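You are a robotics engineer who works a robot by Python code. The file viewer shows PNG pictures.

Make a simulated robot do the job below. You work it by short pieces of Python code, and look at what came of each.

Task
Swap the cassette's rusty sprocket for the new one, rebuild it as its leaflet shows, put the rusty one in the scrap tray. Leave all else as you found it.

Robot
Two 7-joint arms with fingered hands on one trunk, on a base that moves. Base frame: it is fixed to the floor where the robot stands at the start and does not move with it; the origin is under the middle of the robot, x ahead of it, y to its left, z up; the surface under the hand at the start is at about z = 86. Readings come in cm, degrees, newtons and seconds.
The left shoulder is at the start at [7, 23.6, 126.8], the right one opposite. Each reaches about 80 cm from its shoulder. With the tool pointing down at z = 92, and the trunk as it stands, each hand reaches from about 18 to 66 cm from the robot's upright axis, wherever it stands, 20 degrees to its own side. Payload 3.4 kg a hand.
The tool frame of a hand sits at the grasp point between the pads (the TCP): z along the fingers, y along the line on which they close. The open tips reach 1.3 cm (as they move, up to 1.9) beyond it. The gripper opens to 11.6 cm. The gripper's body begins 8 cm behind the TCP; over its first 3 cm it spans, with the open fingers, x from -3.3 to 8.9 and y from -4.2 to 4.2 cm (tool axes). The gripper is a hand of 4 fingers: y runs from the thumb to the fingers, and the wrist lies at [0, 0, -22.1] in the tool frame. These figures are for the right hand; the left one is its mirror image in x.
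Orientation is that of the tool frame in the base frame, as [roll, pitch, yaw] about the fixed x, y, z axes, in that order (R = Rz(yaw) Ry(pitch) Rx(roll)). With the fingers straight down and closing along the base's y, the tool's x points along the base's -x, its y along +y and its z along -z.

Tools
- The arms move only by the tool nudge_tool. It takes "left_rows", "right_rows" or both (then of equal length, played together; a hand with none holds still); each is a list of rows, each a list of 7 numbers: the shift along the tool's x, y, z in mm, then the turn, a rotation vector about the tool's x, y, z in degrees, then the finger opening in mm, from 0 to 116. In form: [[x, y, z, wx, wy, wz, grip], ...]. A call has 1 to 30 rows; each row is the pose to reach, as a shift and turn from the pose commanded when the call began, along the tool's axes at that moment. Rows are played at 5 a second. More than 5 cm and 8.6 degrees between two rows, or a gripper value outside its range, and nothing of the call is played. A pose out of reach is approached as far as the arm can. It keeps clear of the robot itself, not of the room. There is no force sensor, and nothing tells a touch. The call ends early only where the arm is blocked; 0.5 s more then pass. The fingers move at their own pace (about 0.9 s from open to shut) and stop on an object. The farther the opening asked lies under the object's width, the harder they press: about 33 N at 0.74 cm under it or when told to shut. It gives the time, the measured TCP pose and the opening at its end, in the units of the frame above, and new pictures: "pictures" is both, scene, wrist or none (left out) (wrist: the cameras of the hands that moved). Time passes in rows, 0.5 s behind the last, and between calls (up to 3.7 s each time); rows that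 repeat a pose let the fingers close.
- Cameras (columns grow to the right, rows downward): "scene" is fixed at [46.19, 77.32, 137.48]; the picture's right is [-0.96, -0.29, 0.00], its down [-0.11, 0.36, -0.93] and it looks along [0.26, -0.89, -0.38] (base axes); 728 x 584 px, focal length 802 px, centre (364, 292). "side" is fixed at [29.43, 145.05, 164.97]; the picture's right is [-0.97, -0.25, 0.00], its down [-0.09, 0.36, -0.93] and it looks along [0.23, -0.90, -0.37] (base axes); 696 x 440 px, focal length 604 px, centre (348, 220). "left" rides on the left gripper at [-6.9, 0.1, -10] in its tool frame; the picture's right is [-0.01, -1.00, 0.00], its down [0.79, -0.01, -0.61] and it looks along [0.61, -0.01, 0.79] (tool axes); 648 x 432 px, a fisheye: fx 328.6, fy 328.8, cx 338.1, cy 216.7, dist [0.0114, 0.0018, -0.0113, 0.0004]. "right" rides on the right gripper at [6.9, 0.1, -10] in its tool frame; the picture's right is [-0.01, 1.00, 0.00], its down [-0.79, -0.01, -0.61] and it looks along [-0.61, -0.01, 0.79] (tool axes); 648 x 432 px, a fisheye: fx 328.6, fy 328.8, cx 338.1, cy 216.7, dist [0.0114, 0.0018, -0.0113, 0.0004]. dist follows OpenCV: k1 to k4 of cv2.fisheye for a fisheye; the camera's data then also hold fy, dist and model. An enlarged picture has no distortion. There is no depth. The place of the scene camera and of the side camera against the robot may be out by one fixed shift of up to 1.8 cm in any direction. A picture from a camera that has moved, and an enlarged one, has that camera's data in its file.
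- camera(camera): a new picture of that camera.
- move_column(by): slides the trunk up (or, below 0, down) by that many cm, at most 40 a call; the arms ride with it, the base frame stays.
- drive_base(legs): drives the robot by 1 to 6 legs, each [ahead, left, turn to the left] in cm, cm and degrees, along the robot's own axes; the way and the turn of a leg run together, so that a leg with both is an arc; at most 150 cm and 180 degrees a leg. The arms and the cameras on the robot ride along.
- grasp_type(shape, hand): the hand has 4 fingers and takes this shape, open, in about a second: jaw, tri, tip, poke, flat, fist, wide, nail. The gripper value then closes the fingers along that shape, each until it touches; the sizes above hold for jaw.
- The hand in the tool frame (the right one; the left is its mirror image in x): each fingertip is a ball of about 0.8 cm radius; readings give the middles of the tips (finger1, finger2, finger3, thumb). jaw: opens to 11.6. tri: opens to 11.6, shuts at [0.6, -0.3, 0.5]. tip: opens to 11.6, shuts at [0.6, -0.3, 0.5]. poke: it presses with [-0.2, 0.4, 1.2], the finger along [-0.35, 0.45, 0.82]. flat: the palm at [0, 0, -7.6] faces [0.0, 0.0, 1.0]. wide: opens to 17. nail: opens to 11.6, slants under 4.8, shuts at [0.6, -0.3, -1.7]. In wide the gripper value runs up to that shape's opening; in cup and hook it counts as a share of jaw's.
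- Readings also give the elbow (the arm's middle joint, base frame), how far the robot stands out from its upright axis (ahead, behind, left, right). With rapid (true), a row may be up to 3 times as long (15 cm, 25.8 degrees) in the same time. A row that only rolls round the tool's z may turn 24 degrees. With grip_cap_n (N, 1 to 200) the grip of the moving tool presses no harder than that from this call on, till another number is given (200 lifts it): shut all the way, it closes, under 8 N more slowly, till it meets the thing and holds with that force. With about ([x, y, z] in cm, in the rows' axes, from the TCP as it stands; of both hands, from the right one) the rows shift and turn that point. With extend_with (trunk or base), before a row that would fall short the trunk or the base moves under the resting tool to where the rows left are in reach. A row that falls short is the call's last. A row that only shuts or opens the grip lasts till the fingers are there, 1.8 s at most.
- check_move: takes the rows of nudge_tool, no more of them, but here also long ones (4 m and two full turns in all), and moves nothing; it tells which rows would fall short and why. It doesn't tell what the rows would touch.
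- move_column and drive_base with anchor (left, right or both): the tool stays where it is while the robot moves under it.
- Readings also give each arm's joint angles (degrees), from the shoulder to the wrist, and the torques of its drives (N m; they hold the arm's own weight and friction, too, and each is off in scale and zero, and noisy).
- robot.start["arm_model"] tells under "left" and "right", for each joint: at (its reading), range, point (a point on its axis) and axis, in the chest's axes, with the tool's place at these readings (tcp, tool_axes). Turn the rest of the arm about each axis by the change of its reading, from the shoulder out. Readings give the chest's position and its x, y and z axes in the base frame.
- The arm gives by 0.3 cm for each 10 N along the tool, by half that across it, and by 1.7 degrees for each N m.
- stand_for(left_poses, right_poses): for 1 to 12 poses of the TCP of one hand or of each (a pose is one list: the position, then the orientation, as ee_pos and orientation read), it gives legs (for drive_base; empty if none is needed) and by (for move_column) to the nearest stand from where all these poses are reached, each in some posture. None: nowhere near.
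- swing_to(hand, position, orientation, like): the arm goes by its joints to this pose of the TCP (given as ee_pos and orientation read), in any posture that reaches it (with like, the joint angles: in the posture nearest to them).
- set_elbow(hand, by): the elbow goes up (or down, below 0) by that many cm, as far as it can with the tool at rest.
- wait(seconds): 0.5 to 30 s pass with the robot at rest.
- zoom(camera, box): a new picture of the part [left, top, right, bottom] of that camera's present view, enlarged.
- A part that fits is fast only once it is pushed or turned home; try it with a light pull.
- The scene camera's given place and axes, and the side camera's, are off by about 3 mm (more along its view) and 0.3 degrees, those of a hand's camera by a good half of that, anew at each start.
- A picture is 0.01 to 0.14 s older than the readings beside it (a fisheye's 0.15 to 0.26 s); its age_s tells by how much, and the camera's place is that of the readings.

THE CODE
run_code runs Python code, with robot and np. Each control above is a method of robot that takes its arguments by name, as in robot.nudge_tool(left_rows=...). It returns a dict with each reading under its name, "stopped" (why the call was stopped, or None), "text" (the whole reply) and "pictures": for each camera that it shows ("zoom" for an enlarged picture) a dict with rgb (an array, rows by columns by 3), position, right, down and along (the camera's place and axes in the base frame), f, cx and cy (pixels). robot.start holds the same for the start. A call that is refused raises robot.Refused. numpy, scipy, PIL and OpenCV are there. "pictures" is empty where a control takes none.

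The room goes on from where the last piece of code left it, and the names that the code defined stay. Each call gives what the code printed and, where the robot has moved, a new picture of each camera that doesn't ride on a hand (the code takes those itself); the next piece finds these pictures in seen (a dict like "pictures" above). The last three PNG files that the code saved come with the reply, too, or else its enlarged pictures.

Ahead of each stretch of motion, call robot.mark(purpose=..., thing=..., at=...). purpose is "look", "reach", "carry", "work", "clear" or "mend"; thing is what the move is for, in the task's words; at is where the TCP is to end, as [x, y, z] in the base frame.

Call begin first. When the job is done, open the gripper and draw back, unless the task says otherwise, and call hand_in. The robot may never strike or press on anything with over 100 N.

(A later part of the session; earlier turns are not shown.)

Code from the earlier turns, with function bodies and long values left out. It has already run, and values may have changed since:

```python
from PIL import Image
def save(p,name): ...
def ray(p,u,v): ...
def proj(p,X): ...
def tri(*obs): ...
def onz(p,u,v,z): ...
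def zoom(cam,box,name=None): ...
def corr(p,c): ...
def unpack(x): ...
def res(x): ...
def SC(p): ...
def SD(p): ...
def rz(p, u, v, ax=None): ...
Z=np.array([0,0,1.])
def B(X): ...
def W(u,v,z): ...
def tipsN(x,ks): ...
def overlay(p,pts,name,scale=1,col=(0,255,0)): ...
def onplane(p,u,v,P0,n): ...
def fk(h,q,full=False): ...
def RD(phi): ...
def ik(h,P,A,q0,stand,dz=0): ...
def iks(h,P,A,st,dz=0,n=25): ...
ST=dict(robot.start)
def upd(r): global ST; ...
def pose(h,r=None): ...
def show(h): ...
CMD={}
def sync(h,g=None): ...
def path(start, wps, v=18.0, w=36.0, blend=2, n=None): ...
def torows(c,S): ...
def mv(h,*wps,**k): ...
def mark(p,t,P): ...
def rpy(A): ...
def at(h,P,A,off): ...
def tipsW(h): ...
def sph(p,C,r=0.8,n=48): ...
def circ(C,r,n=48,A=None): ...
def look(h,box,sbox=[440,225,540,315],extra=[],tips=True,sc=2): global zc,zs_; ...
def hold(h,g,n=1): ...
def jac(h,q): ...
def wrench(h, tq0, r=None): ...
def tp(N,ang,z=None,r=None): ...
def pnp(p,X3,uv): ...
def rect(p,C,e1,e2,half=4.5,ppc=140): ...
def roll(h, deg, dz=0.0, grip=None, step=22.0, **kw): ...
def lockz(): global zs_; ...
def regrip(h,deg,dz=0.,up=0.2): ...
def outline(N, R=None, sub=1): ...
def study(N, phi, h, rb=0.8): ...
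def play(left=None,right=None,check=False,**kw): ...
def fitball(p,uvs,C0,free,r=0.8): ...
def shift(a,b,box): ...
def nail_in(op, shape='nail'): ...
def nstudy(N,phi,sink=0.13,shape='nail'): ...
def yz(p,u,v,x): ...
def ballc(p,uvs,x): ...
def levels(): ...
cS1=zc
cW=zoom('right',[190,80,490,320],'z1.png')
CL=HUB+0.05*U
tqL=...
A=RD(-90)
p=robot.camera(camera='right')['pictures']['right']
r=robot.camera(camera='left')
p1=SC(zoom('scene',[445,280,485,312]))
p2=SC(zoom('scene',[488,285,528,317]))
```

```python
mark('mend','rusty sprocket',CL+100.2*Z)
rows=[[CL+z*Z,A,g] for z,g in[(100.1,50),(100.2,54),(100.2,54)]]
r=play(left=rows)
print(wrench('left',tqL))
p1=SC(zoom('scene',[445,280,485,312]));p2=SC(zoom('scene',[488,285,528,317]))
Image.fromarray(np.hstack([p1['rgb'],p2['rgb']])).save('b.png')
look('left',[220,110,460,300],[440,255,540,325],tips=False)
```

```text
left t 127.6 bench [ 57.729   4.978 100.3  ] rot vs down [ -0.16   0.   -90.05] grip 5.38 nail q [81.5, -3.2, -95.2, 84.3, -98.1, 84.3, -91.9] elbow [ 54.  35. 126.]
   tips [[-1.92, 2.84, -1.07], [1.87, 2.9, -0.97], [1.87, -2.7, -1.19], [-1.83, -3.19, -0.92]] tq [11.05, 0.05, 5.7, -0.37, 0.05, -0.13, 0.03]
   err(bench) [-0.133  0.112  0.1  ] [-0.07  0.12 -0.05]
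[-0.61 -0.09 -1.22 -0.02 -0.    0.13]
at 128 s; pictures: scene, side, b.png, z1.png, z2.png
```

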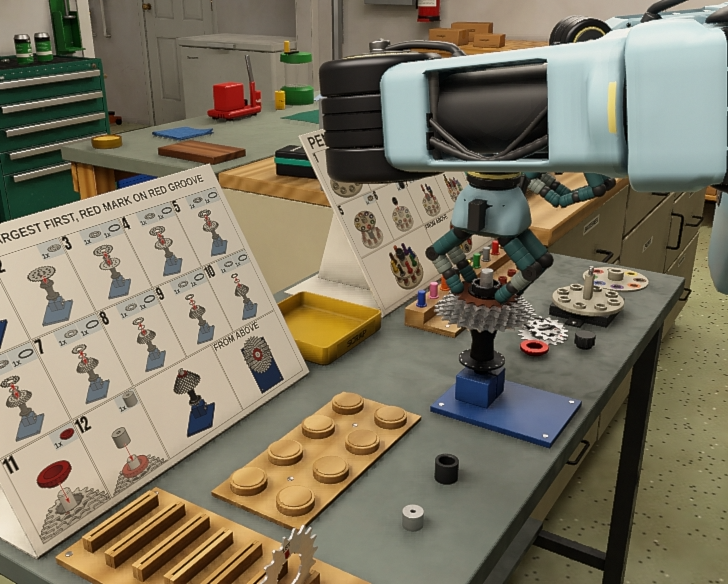

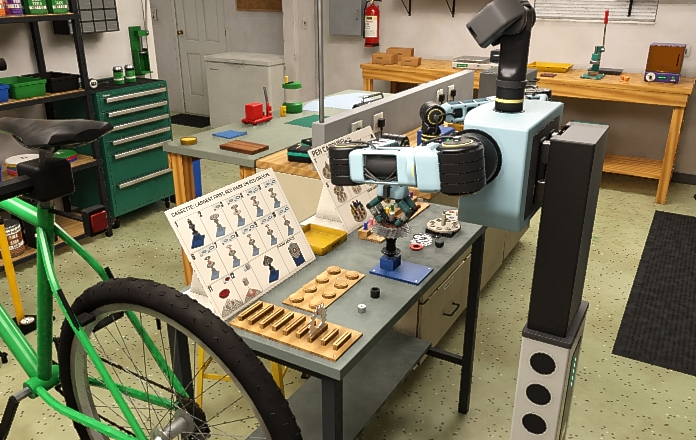

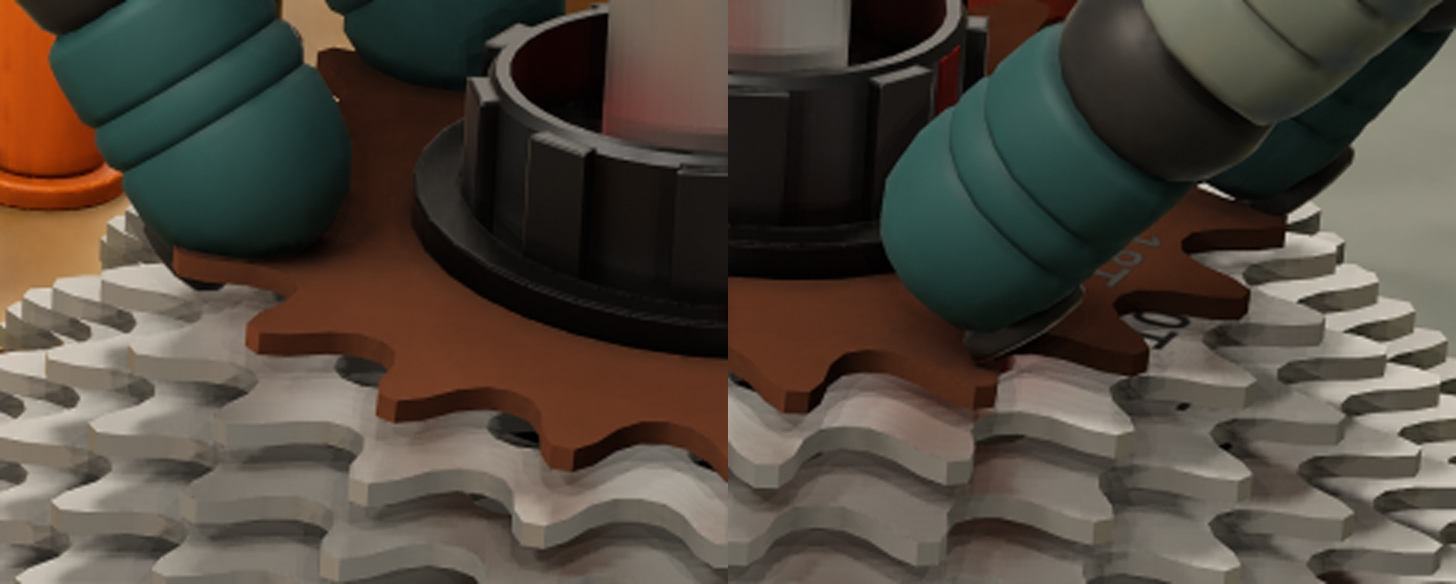

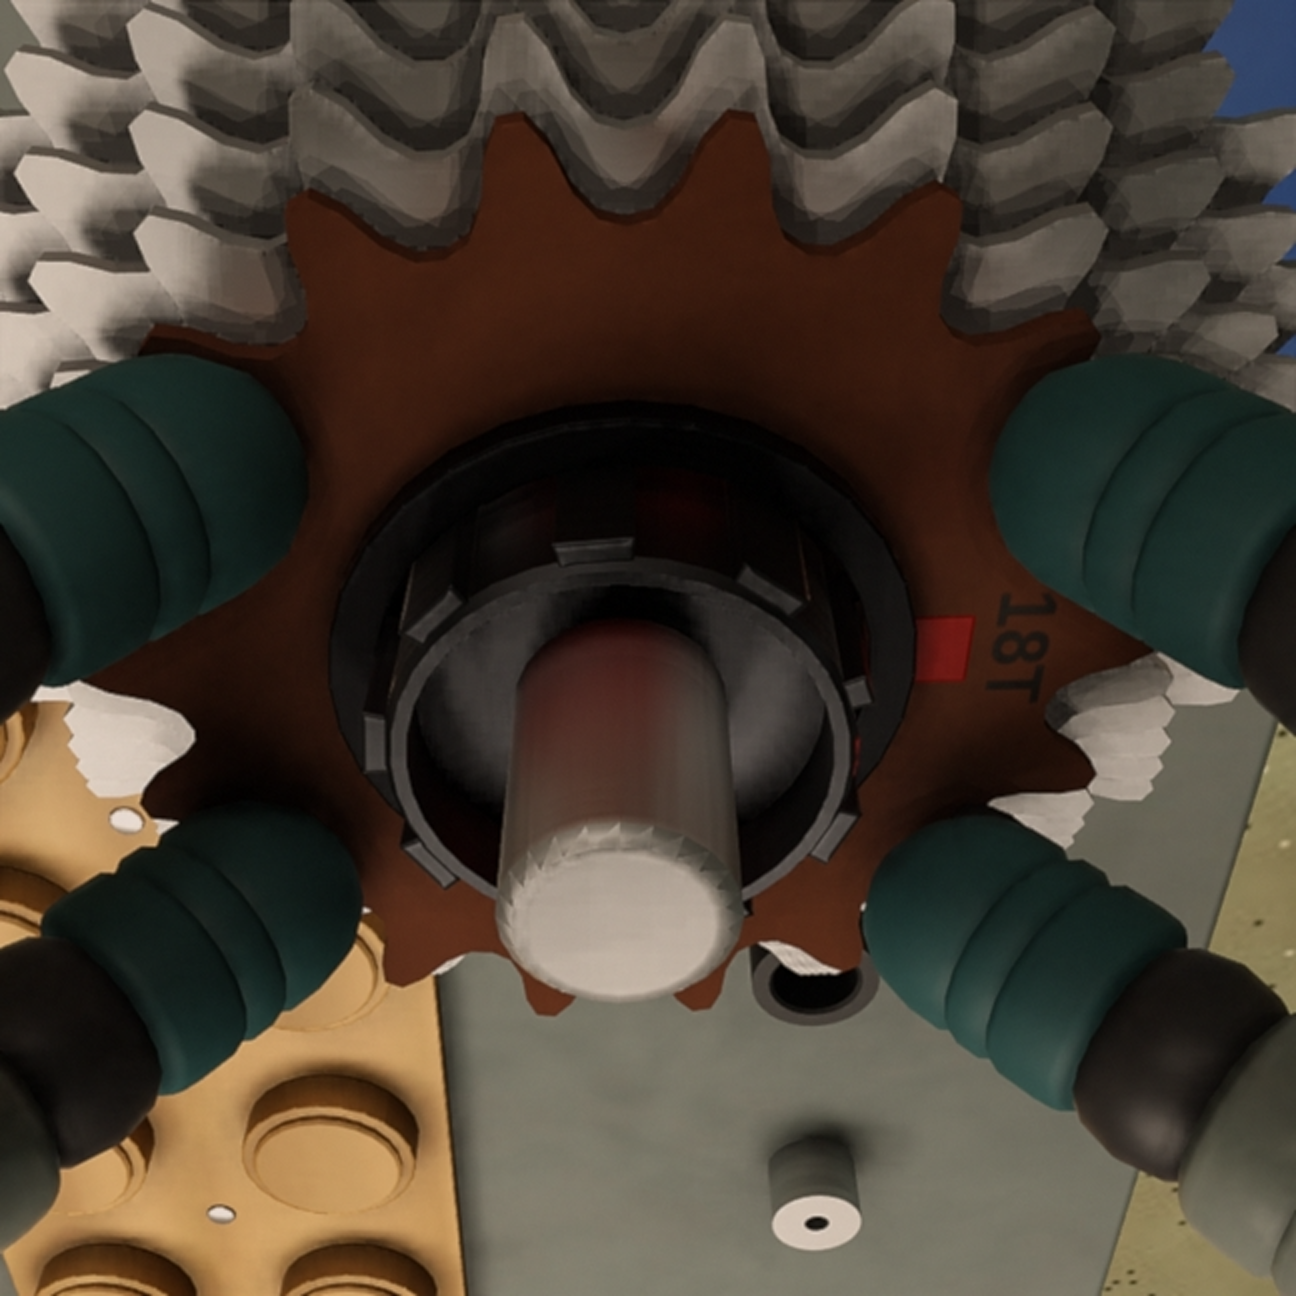

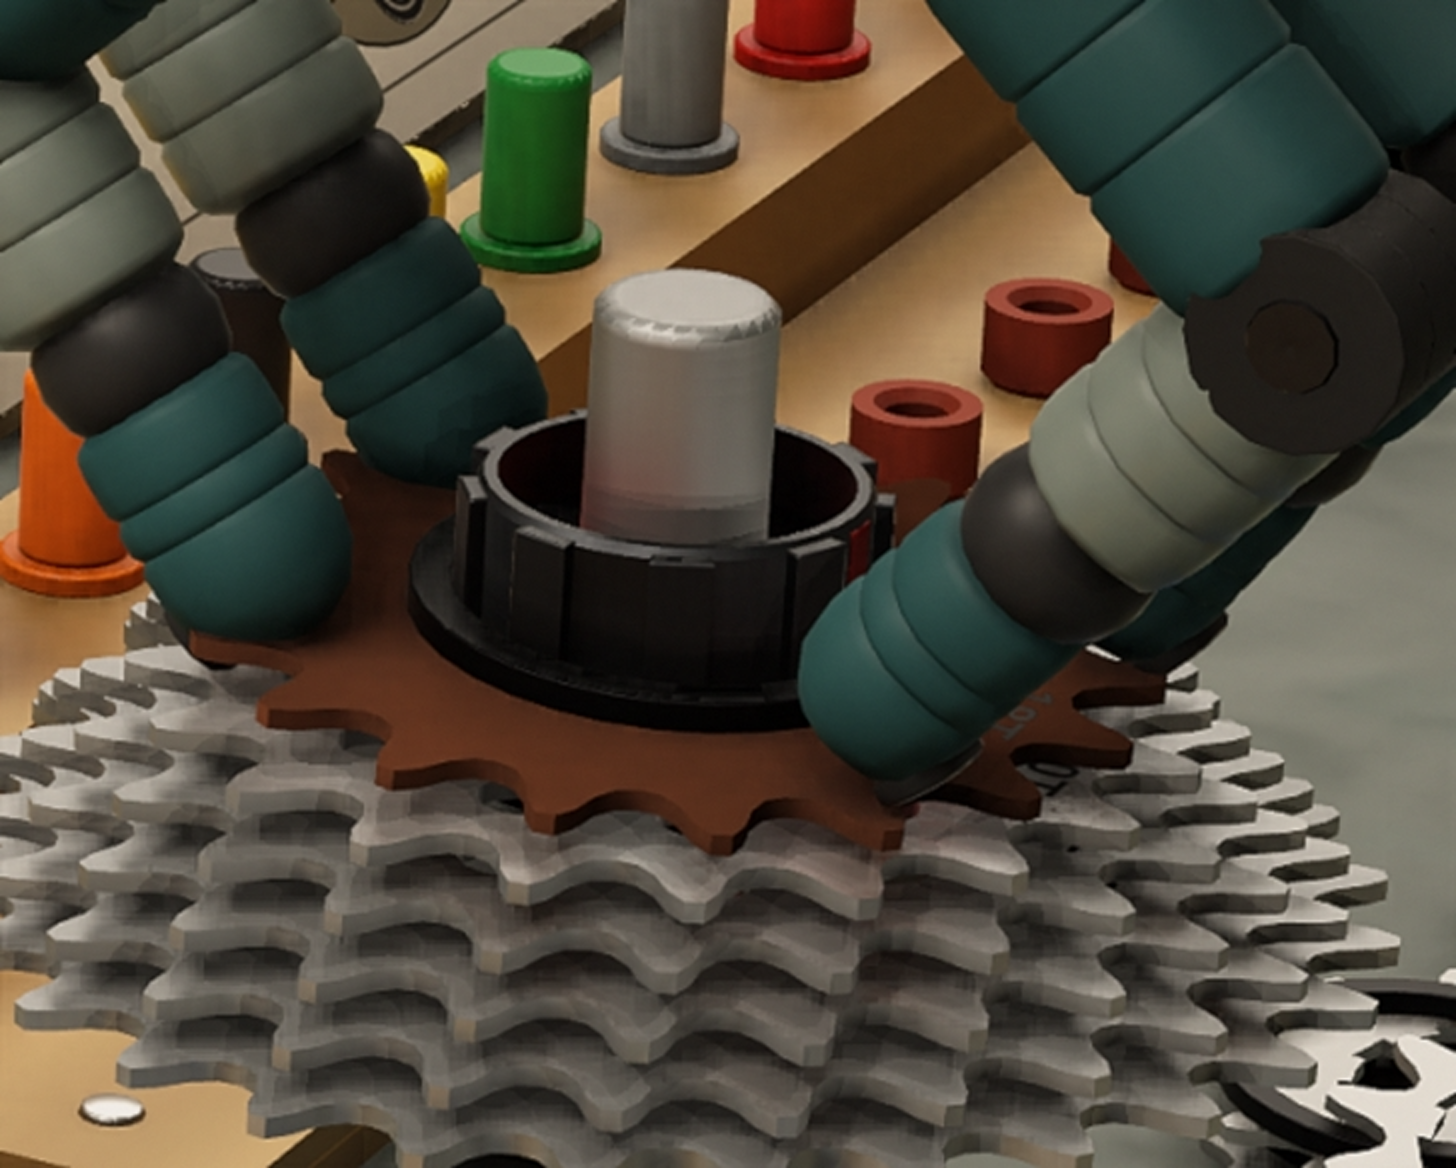

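```python
rows=[[CL+z*Z,A,g] for z,g in[(100.35,58),(100.45,62),(100.45,63),(100.45,63)]]
r=play(left=rows,grip_cap_n=12)
print(wrench('left',tqL))
def nails():
    p1=SC(zoom('scene',[438,276,482,311]));p2=SC(zoom('scene',[494,283,538,318]))
    Image.fromarray(np.hstack([p1['rgb'],p2['rgb']])).save('b.png');return p1,p2
nails()
look('left',[190,90,490,320],[435,255,545,325],tips=False)
```

```text
left t 129.0 bench [ 57.738   4.908 100.87 ] rot vs down [ -0.     0.   -90.05] grip 6.39 nail q [81.9, -3.3, -94.8, 84.1, -97.7, 84.8, -92.0] elbow [ 54.  35. 126.]
   tips [[-1.96, 4.03, -0.16], [1.86, 3.77, -0.19], [1.94, -3.29, -0.5], [-1.87, -3.72, -0.36]] tq [7.11, -0.53, 2.95, -0.92, 0.09, -0.36, -0.06]
   err(bench) [-0.124  0.042  0.42 ] [ 0.    0.   -0.05]
[ -0.67  -2.11 -12.01   0.12   0.05   0.05]
at 129 s; pictures: scene, side, b.png, z1.png, z2.png
```

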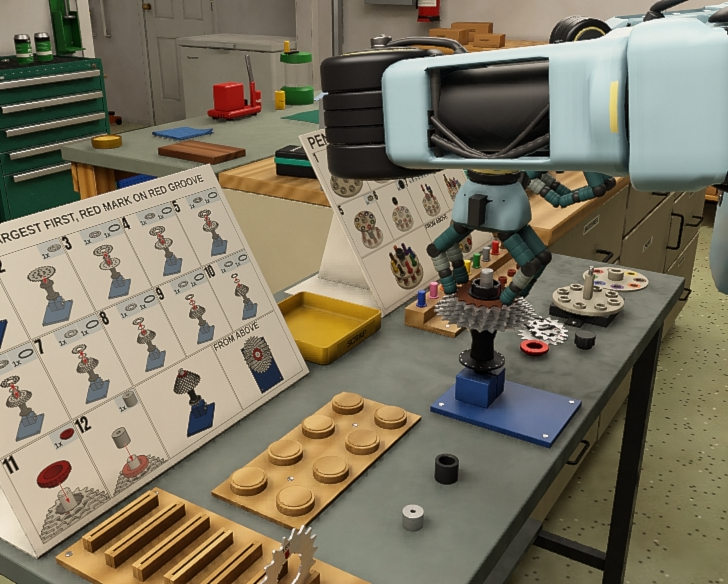

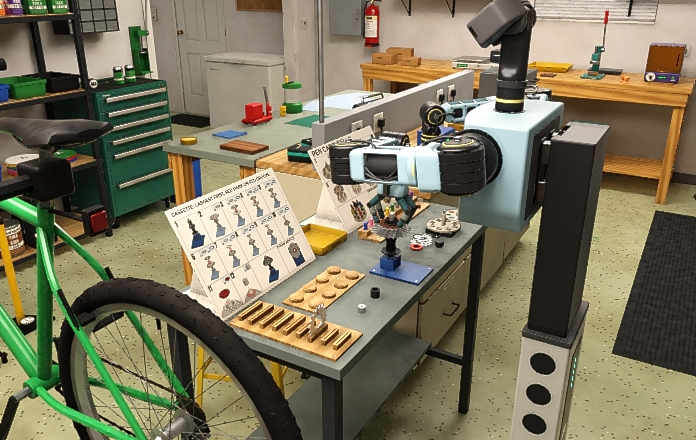

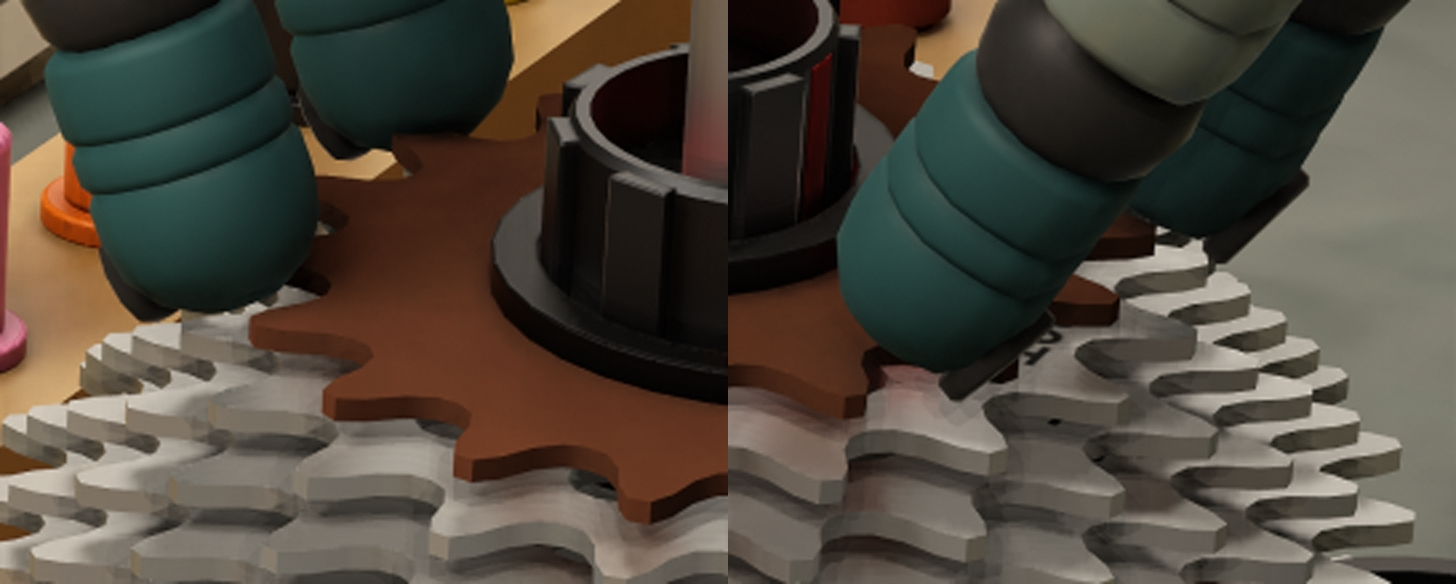

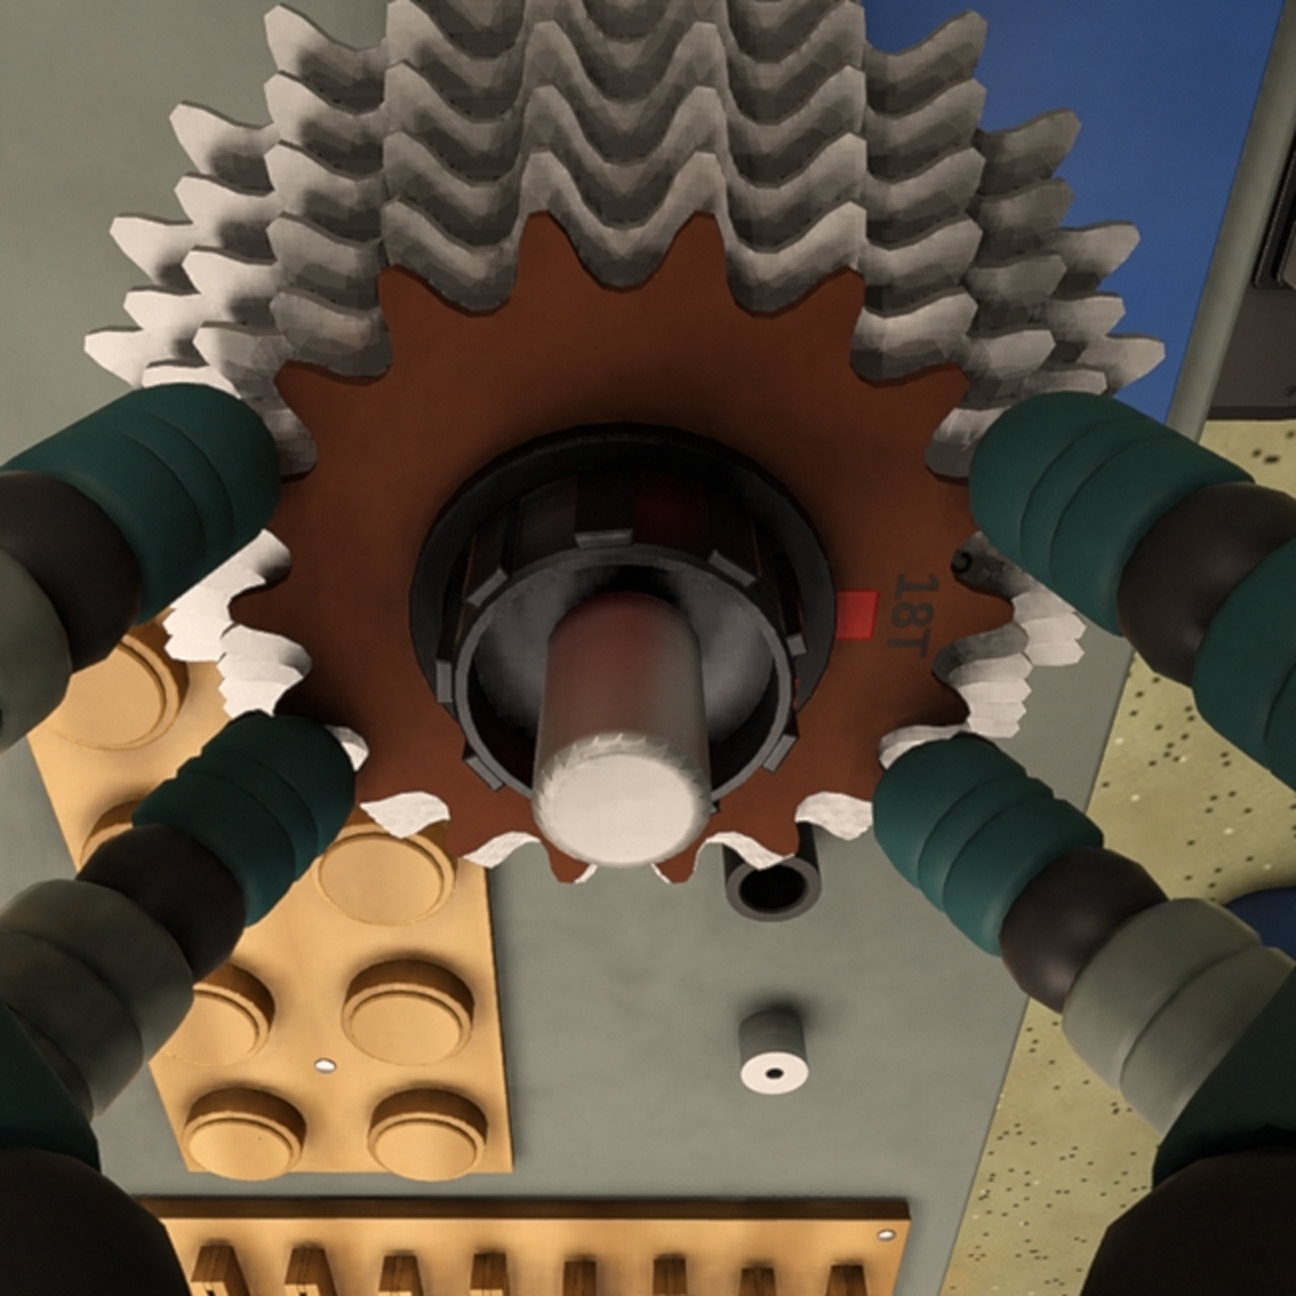

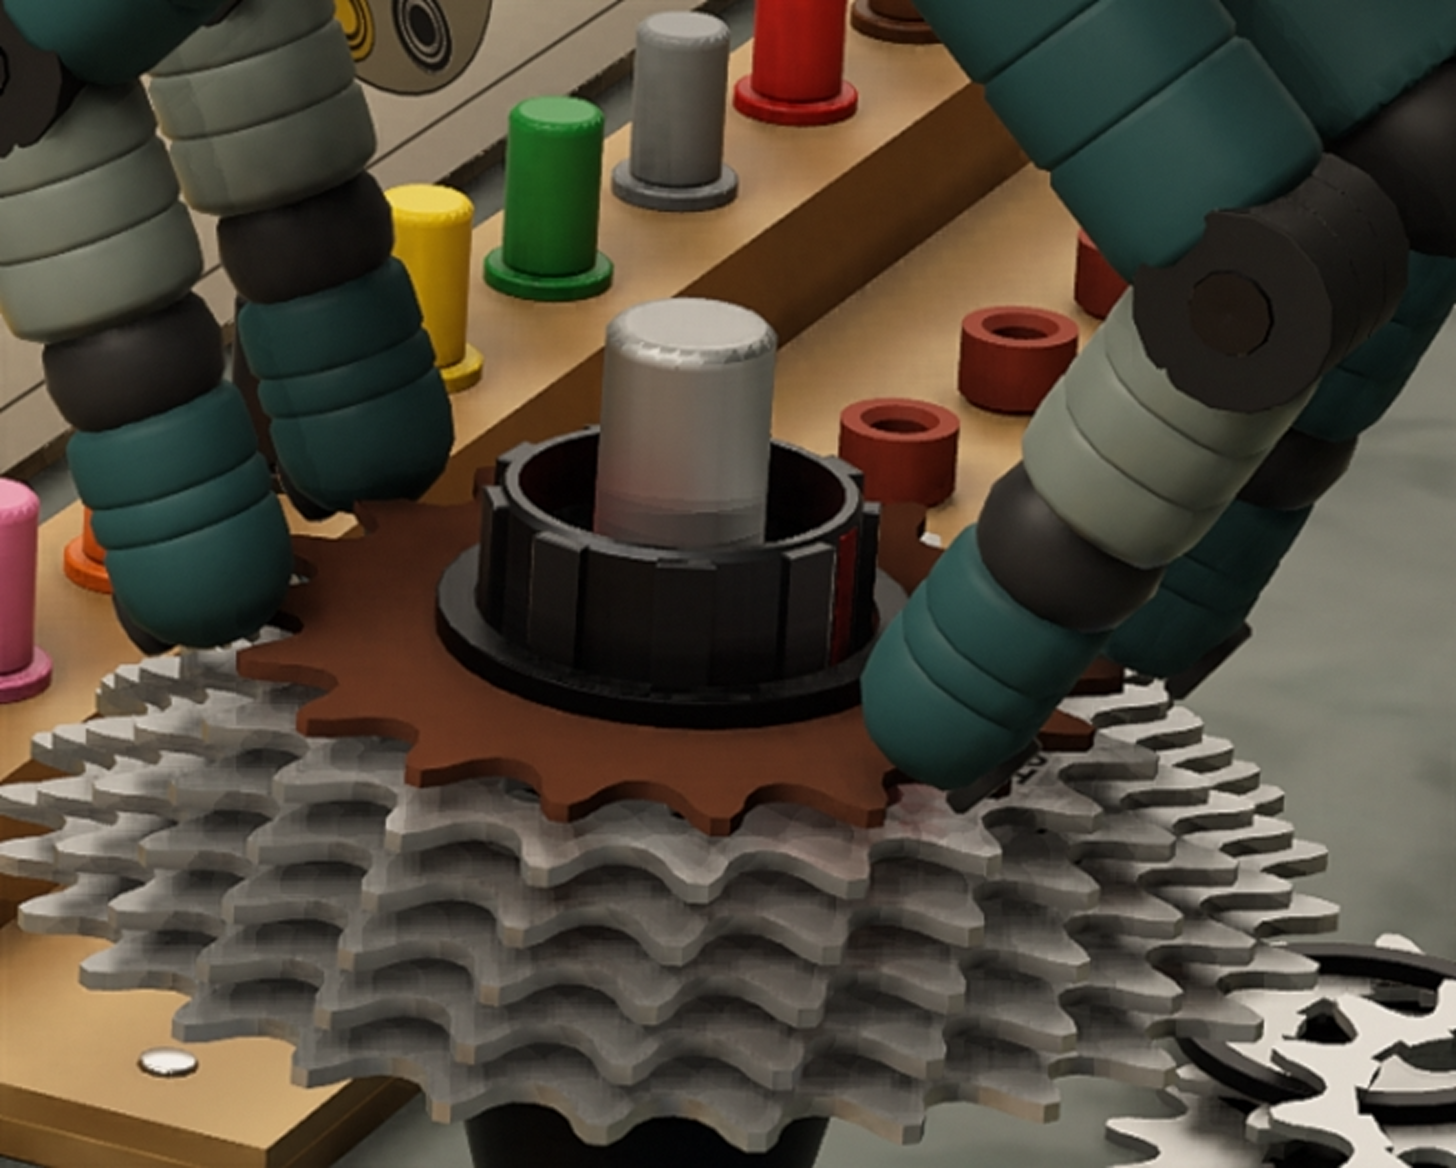

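```python
mark('mend','rusty sprocket',CL+101.45*Z)
r=play(left=[[CL+101.2*Z,A,68],[CL+101.7*Z,A,76]])
upd(robot.grasp_type(shape='jaw',hand='left'));CMD['left'][2]=116
r=play(left=[[CL+z*Z,A,g] for z,g in[(101.7,98),(101.6,86),(101.5,79),(101.45,75),(101.45,75)]],grip_cap_n=4)
print(wrench('left',tqL))
def nails():
    p1=SC(zoom('scene',[432,276,482,316]));p2=SC(zoom('scene',[494,283,544,323]))
    Image.fromarray(np.hstack([p1['rgb'],p2['rgb']])).save('b.png');return p1,p2
nails()
look('left',[170,70,510,330],[430,255,550,325],tips=True)
```

```text
left t 130.1 bench [ 57.657   5.01  101.83 ] rot vs down [ -0.08  -0.08 -89.95] grip 7.7 nail q [82.8, -3.0, -93.9, 85.0, -97.0, 85.6, -91.6] elbow [ 54.  35. 127.]
   tips [[-1.92, 4.6, 0.51], [1.92, 4.53, 0.51], [1.92, -4.65, 0.45], [-1.86, -4.54, 0.5]] tq [11.49, 0.21, 5.93, -0.85, -0.07, -0.12, -0.03]
   err(bench) [-0.204  0.144  0.13 ] [-0.1   0.03  0.05]
left t 133.1 bench [ 57.684   5.028 101.59 ] rot vs down [ -0.08  -0.08 -89.95] grip 7.47 jaw q [82.6, -3.0, -94.2, 85.0, -97.2, 85.4, -91.6] elbow [ 53.  35. 126.]
   tips [[-1.89, 4.44, 0.49], [1.86, 4.51, 0.4], [1.95, -4.5, 0.39], [-1.88, -4.57, 0.46]] tq [10.48, -1.13, 6.22, -0.59, -0.06, -0.11, 0.05]
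   err(bench) [-0.178  0.162  0.14 ] [-0.1   0.03  0.05]
[-0.91 -1.66 -1.18  0.24 -0.1   0.15]
at 133 s; pictures: scene, side, b.png, z1.png, z2.png
```

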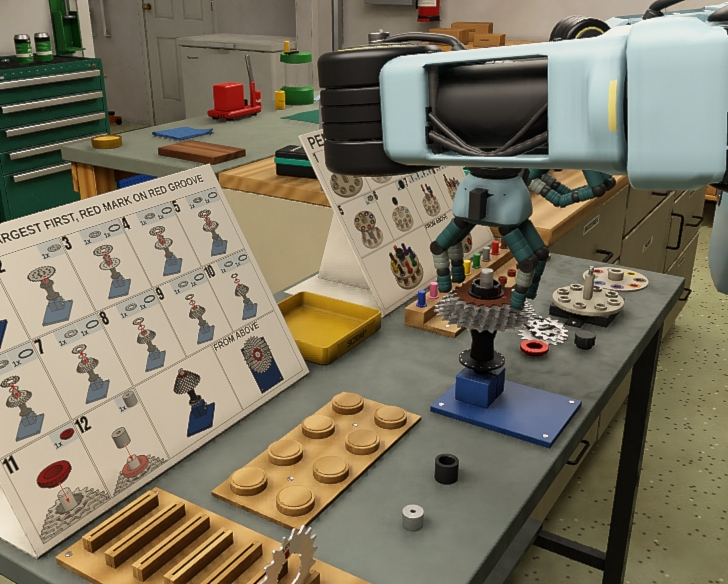

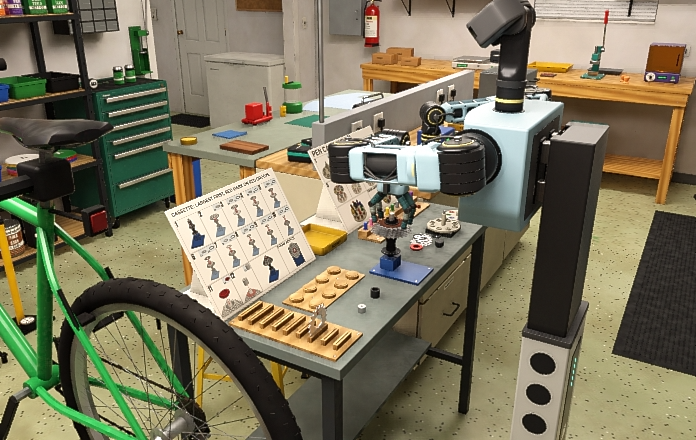

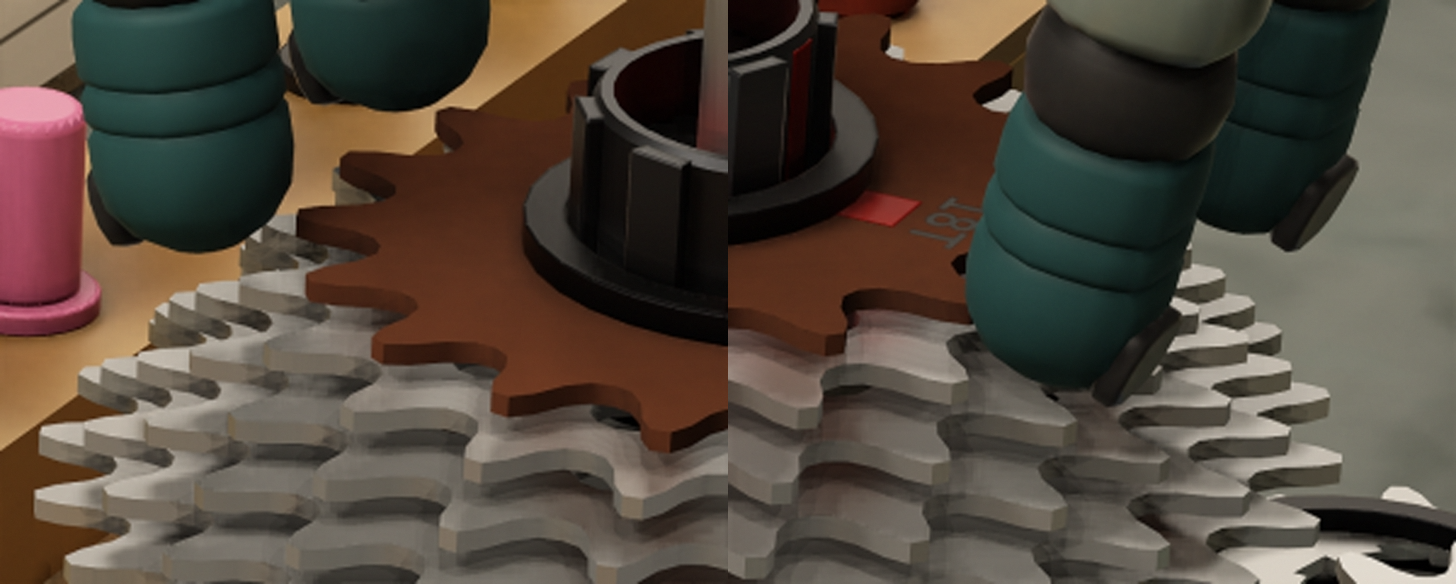

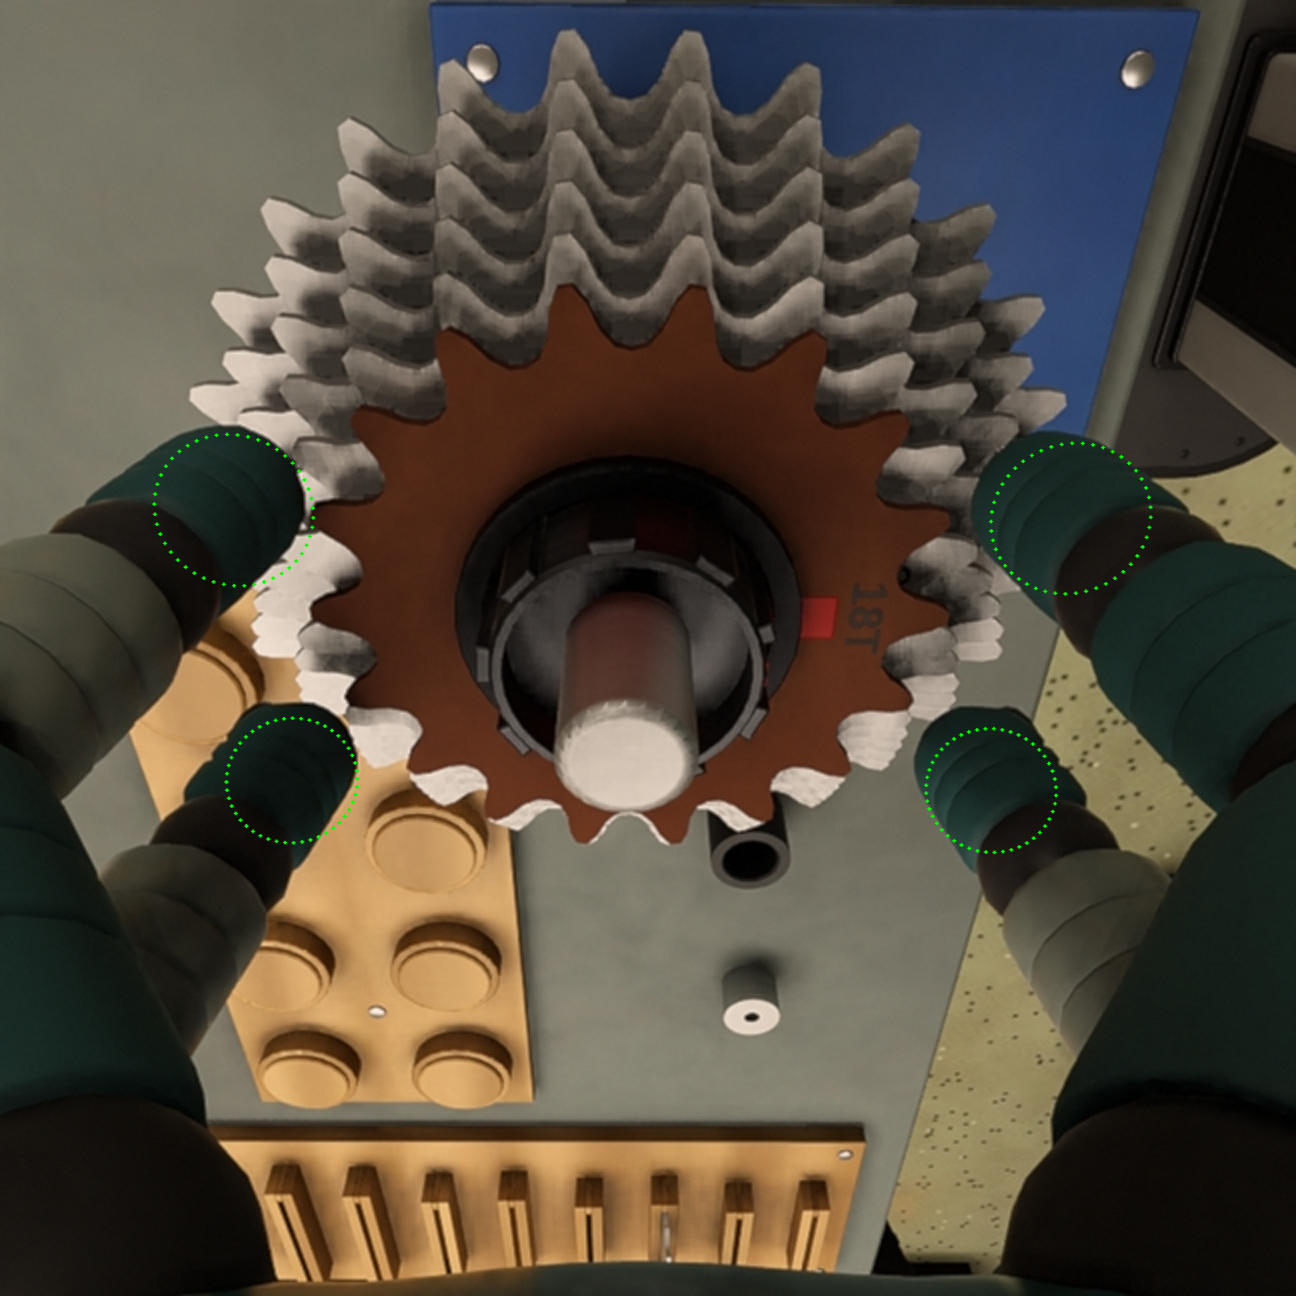

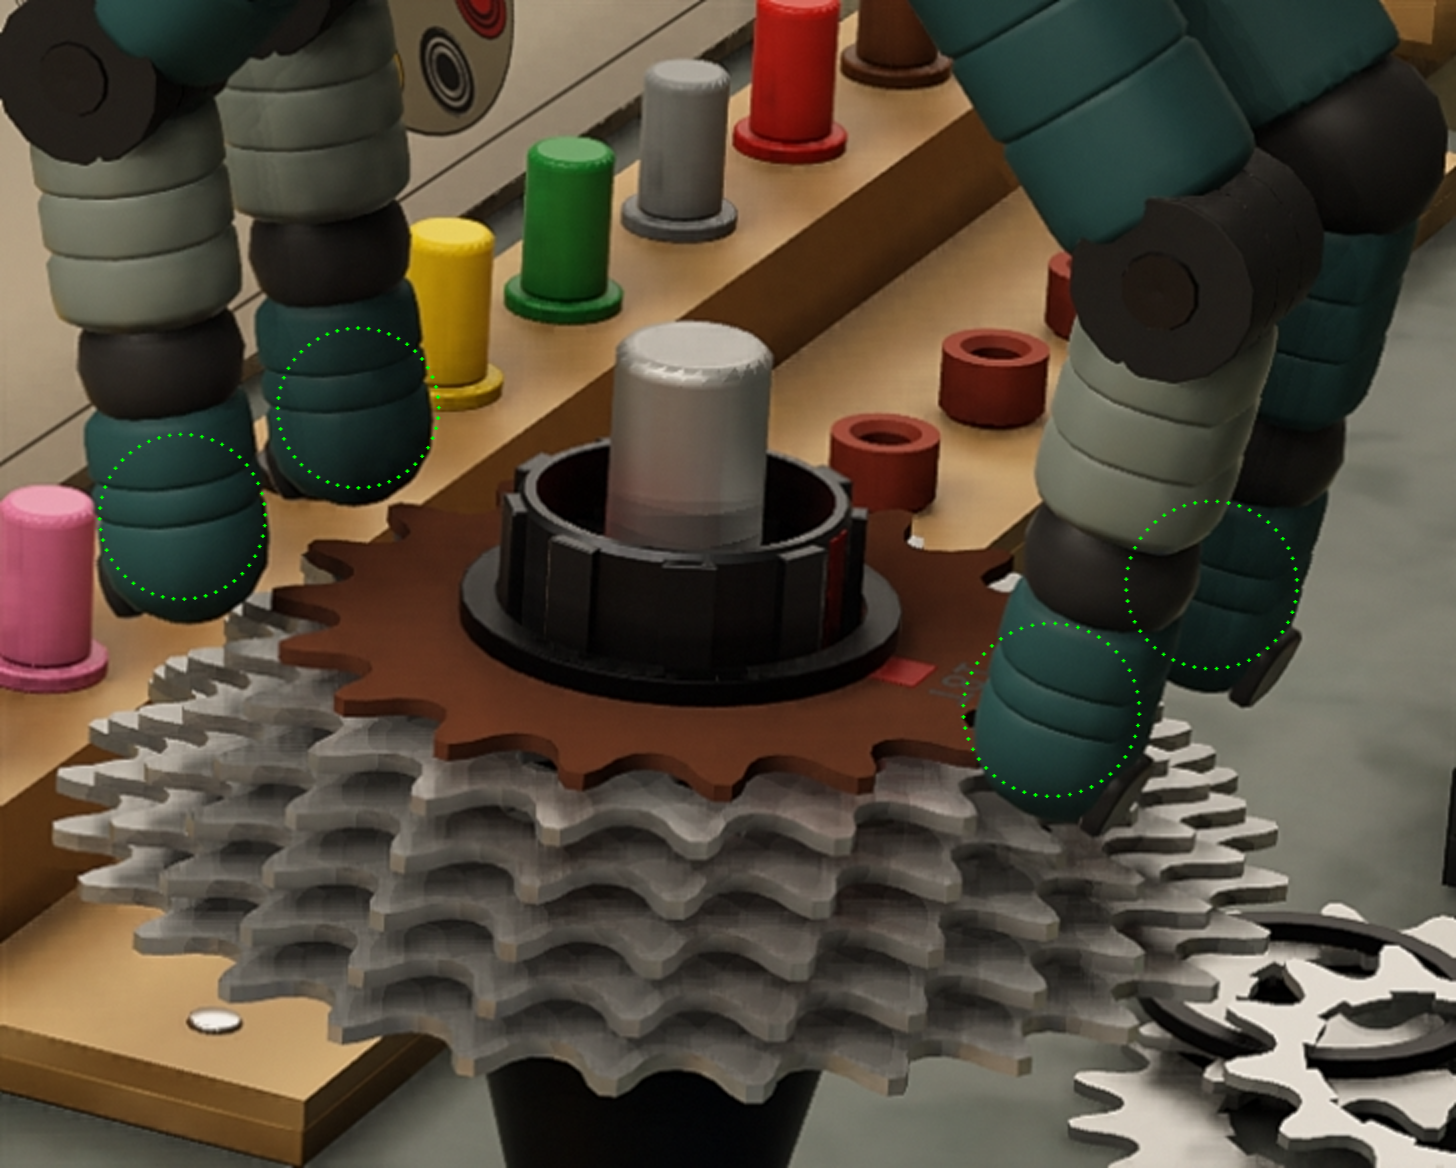

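```python
CMD['left'][0]=W(57.67,5.02,101.585)
CL=W(57.79,4.87,0)
r=play(left=[[CL+z*Z,A,g] for z,g in[(101.5,75),(101.35,71.5),(101.15,71.5),(101.03,71.5)]])
print(wrench('left',tqL))
nails()
look('left',[170,70,510,330],[430,255,550,325],tips=True)
```

```text
left t 134.5 bench [ 57.974   4.766 101.   ] rot vs down [ -0.16   0.   -90.05] grip 7.19 jaw q [82.1, -3.6, -94.6, 83.7, -97.4, 84.9, -92.2] elbow [ 54.  35. 126.]
   tips [[-1.9, 4.35, 0.48], [1.89, 4.33, 0.36], [1.97, -4.41, 0.49], [-1.94, -4.38, 0.45]] tq [10.43, -0.24, 5.04, -0.41, -0.11, -0.16, -0.04]
   err(bench) [ 0.184 -0.104 -0.03 ] [-0.07  0.12 -0.05]
[-0.45 -0.71 -3.5   0.07 -0.09  0.06]
at 135 s; pictures: scene, side, b.png, z1.png, z2.png
```

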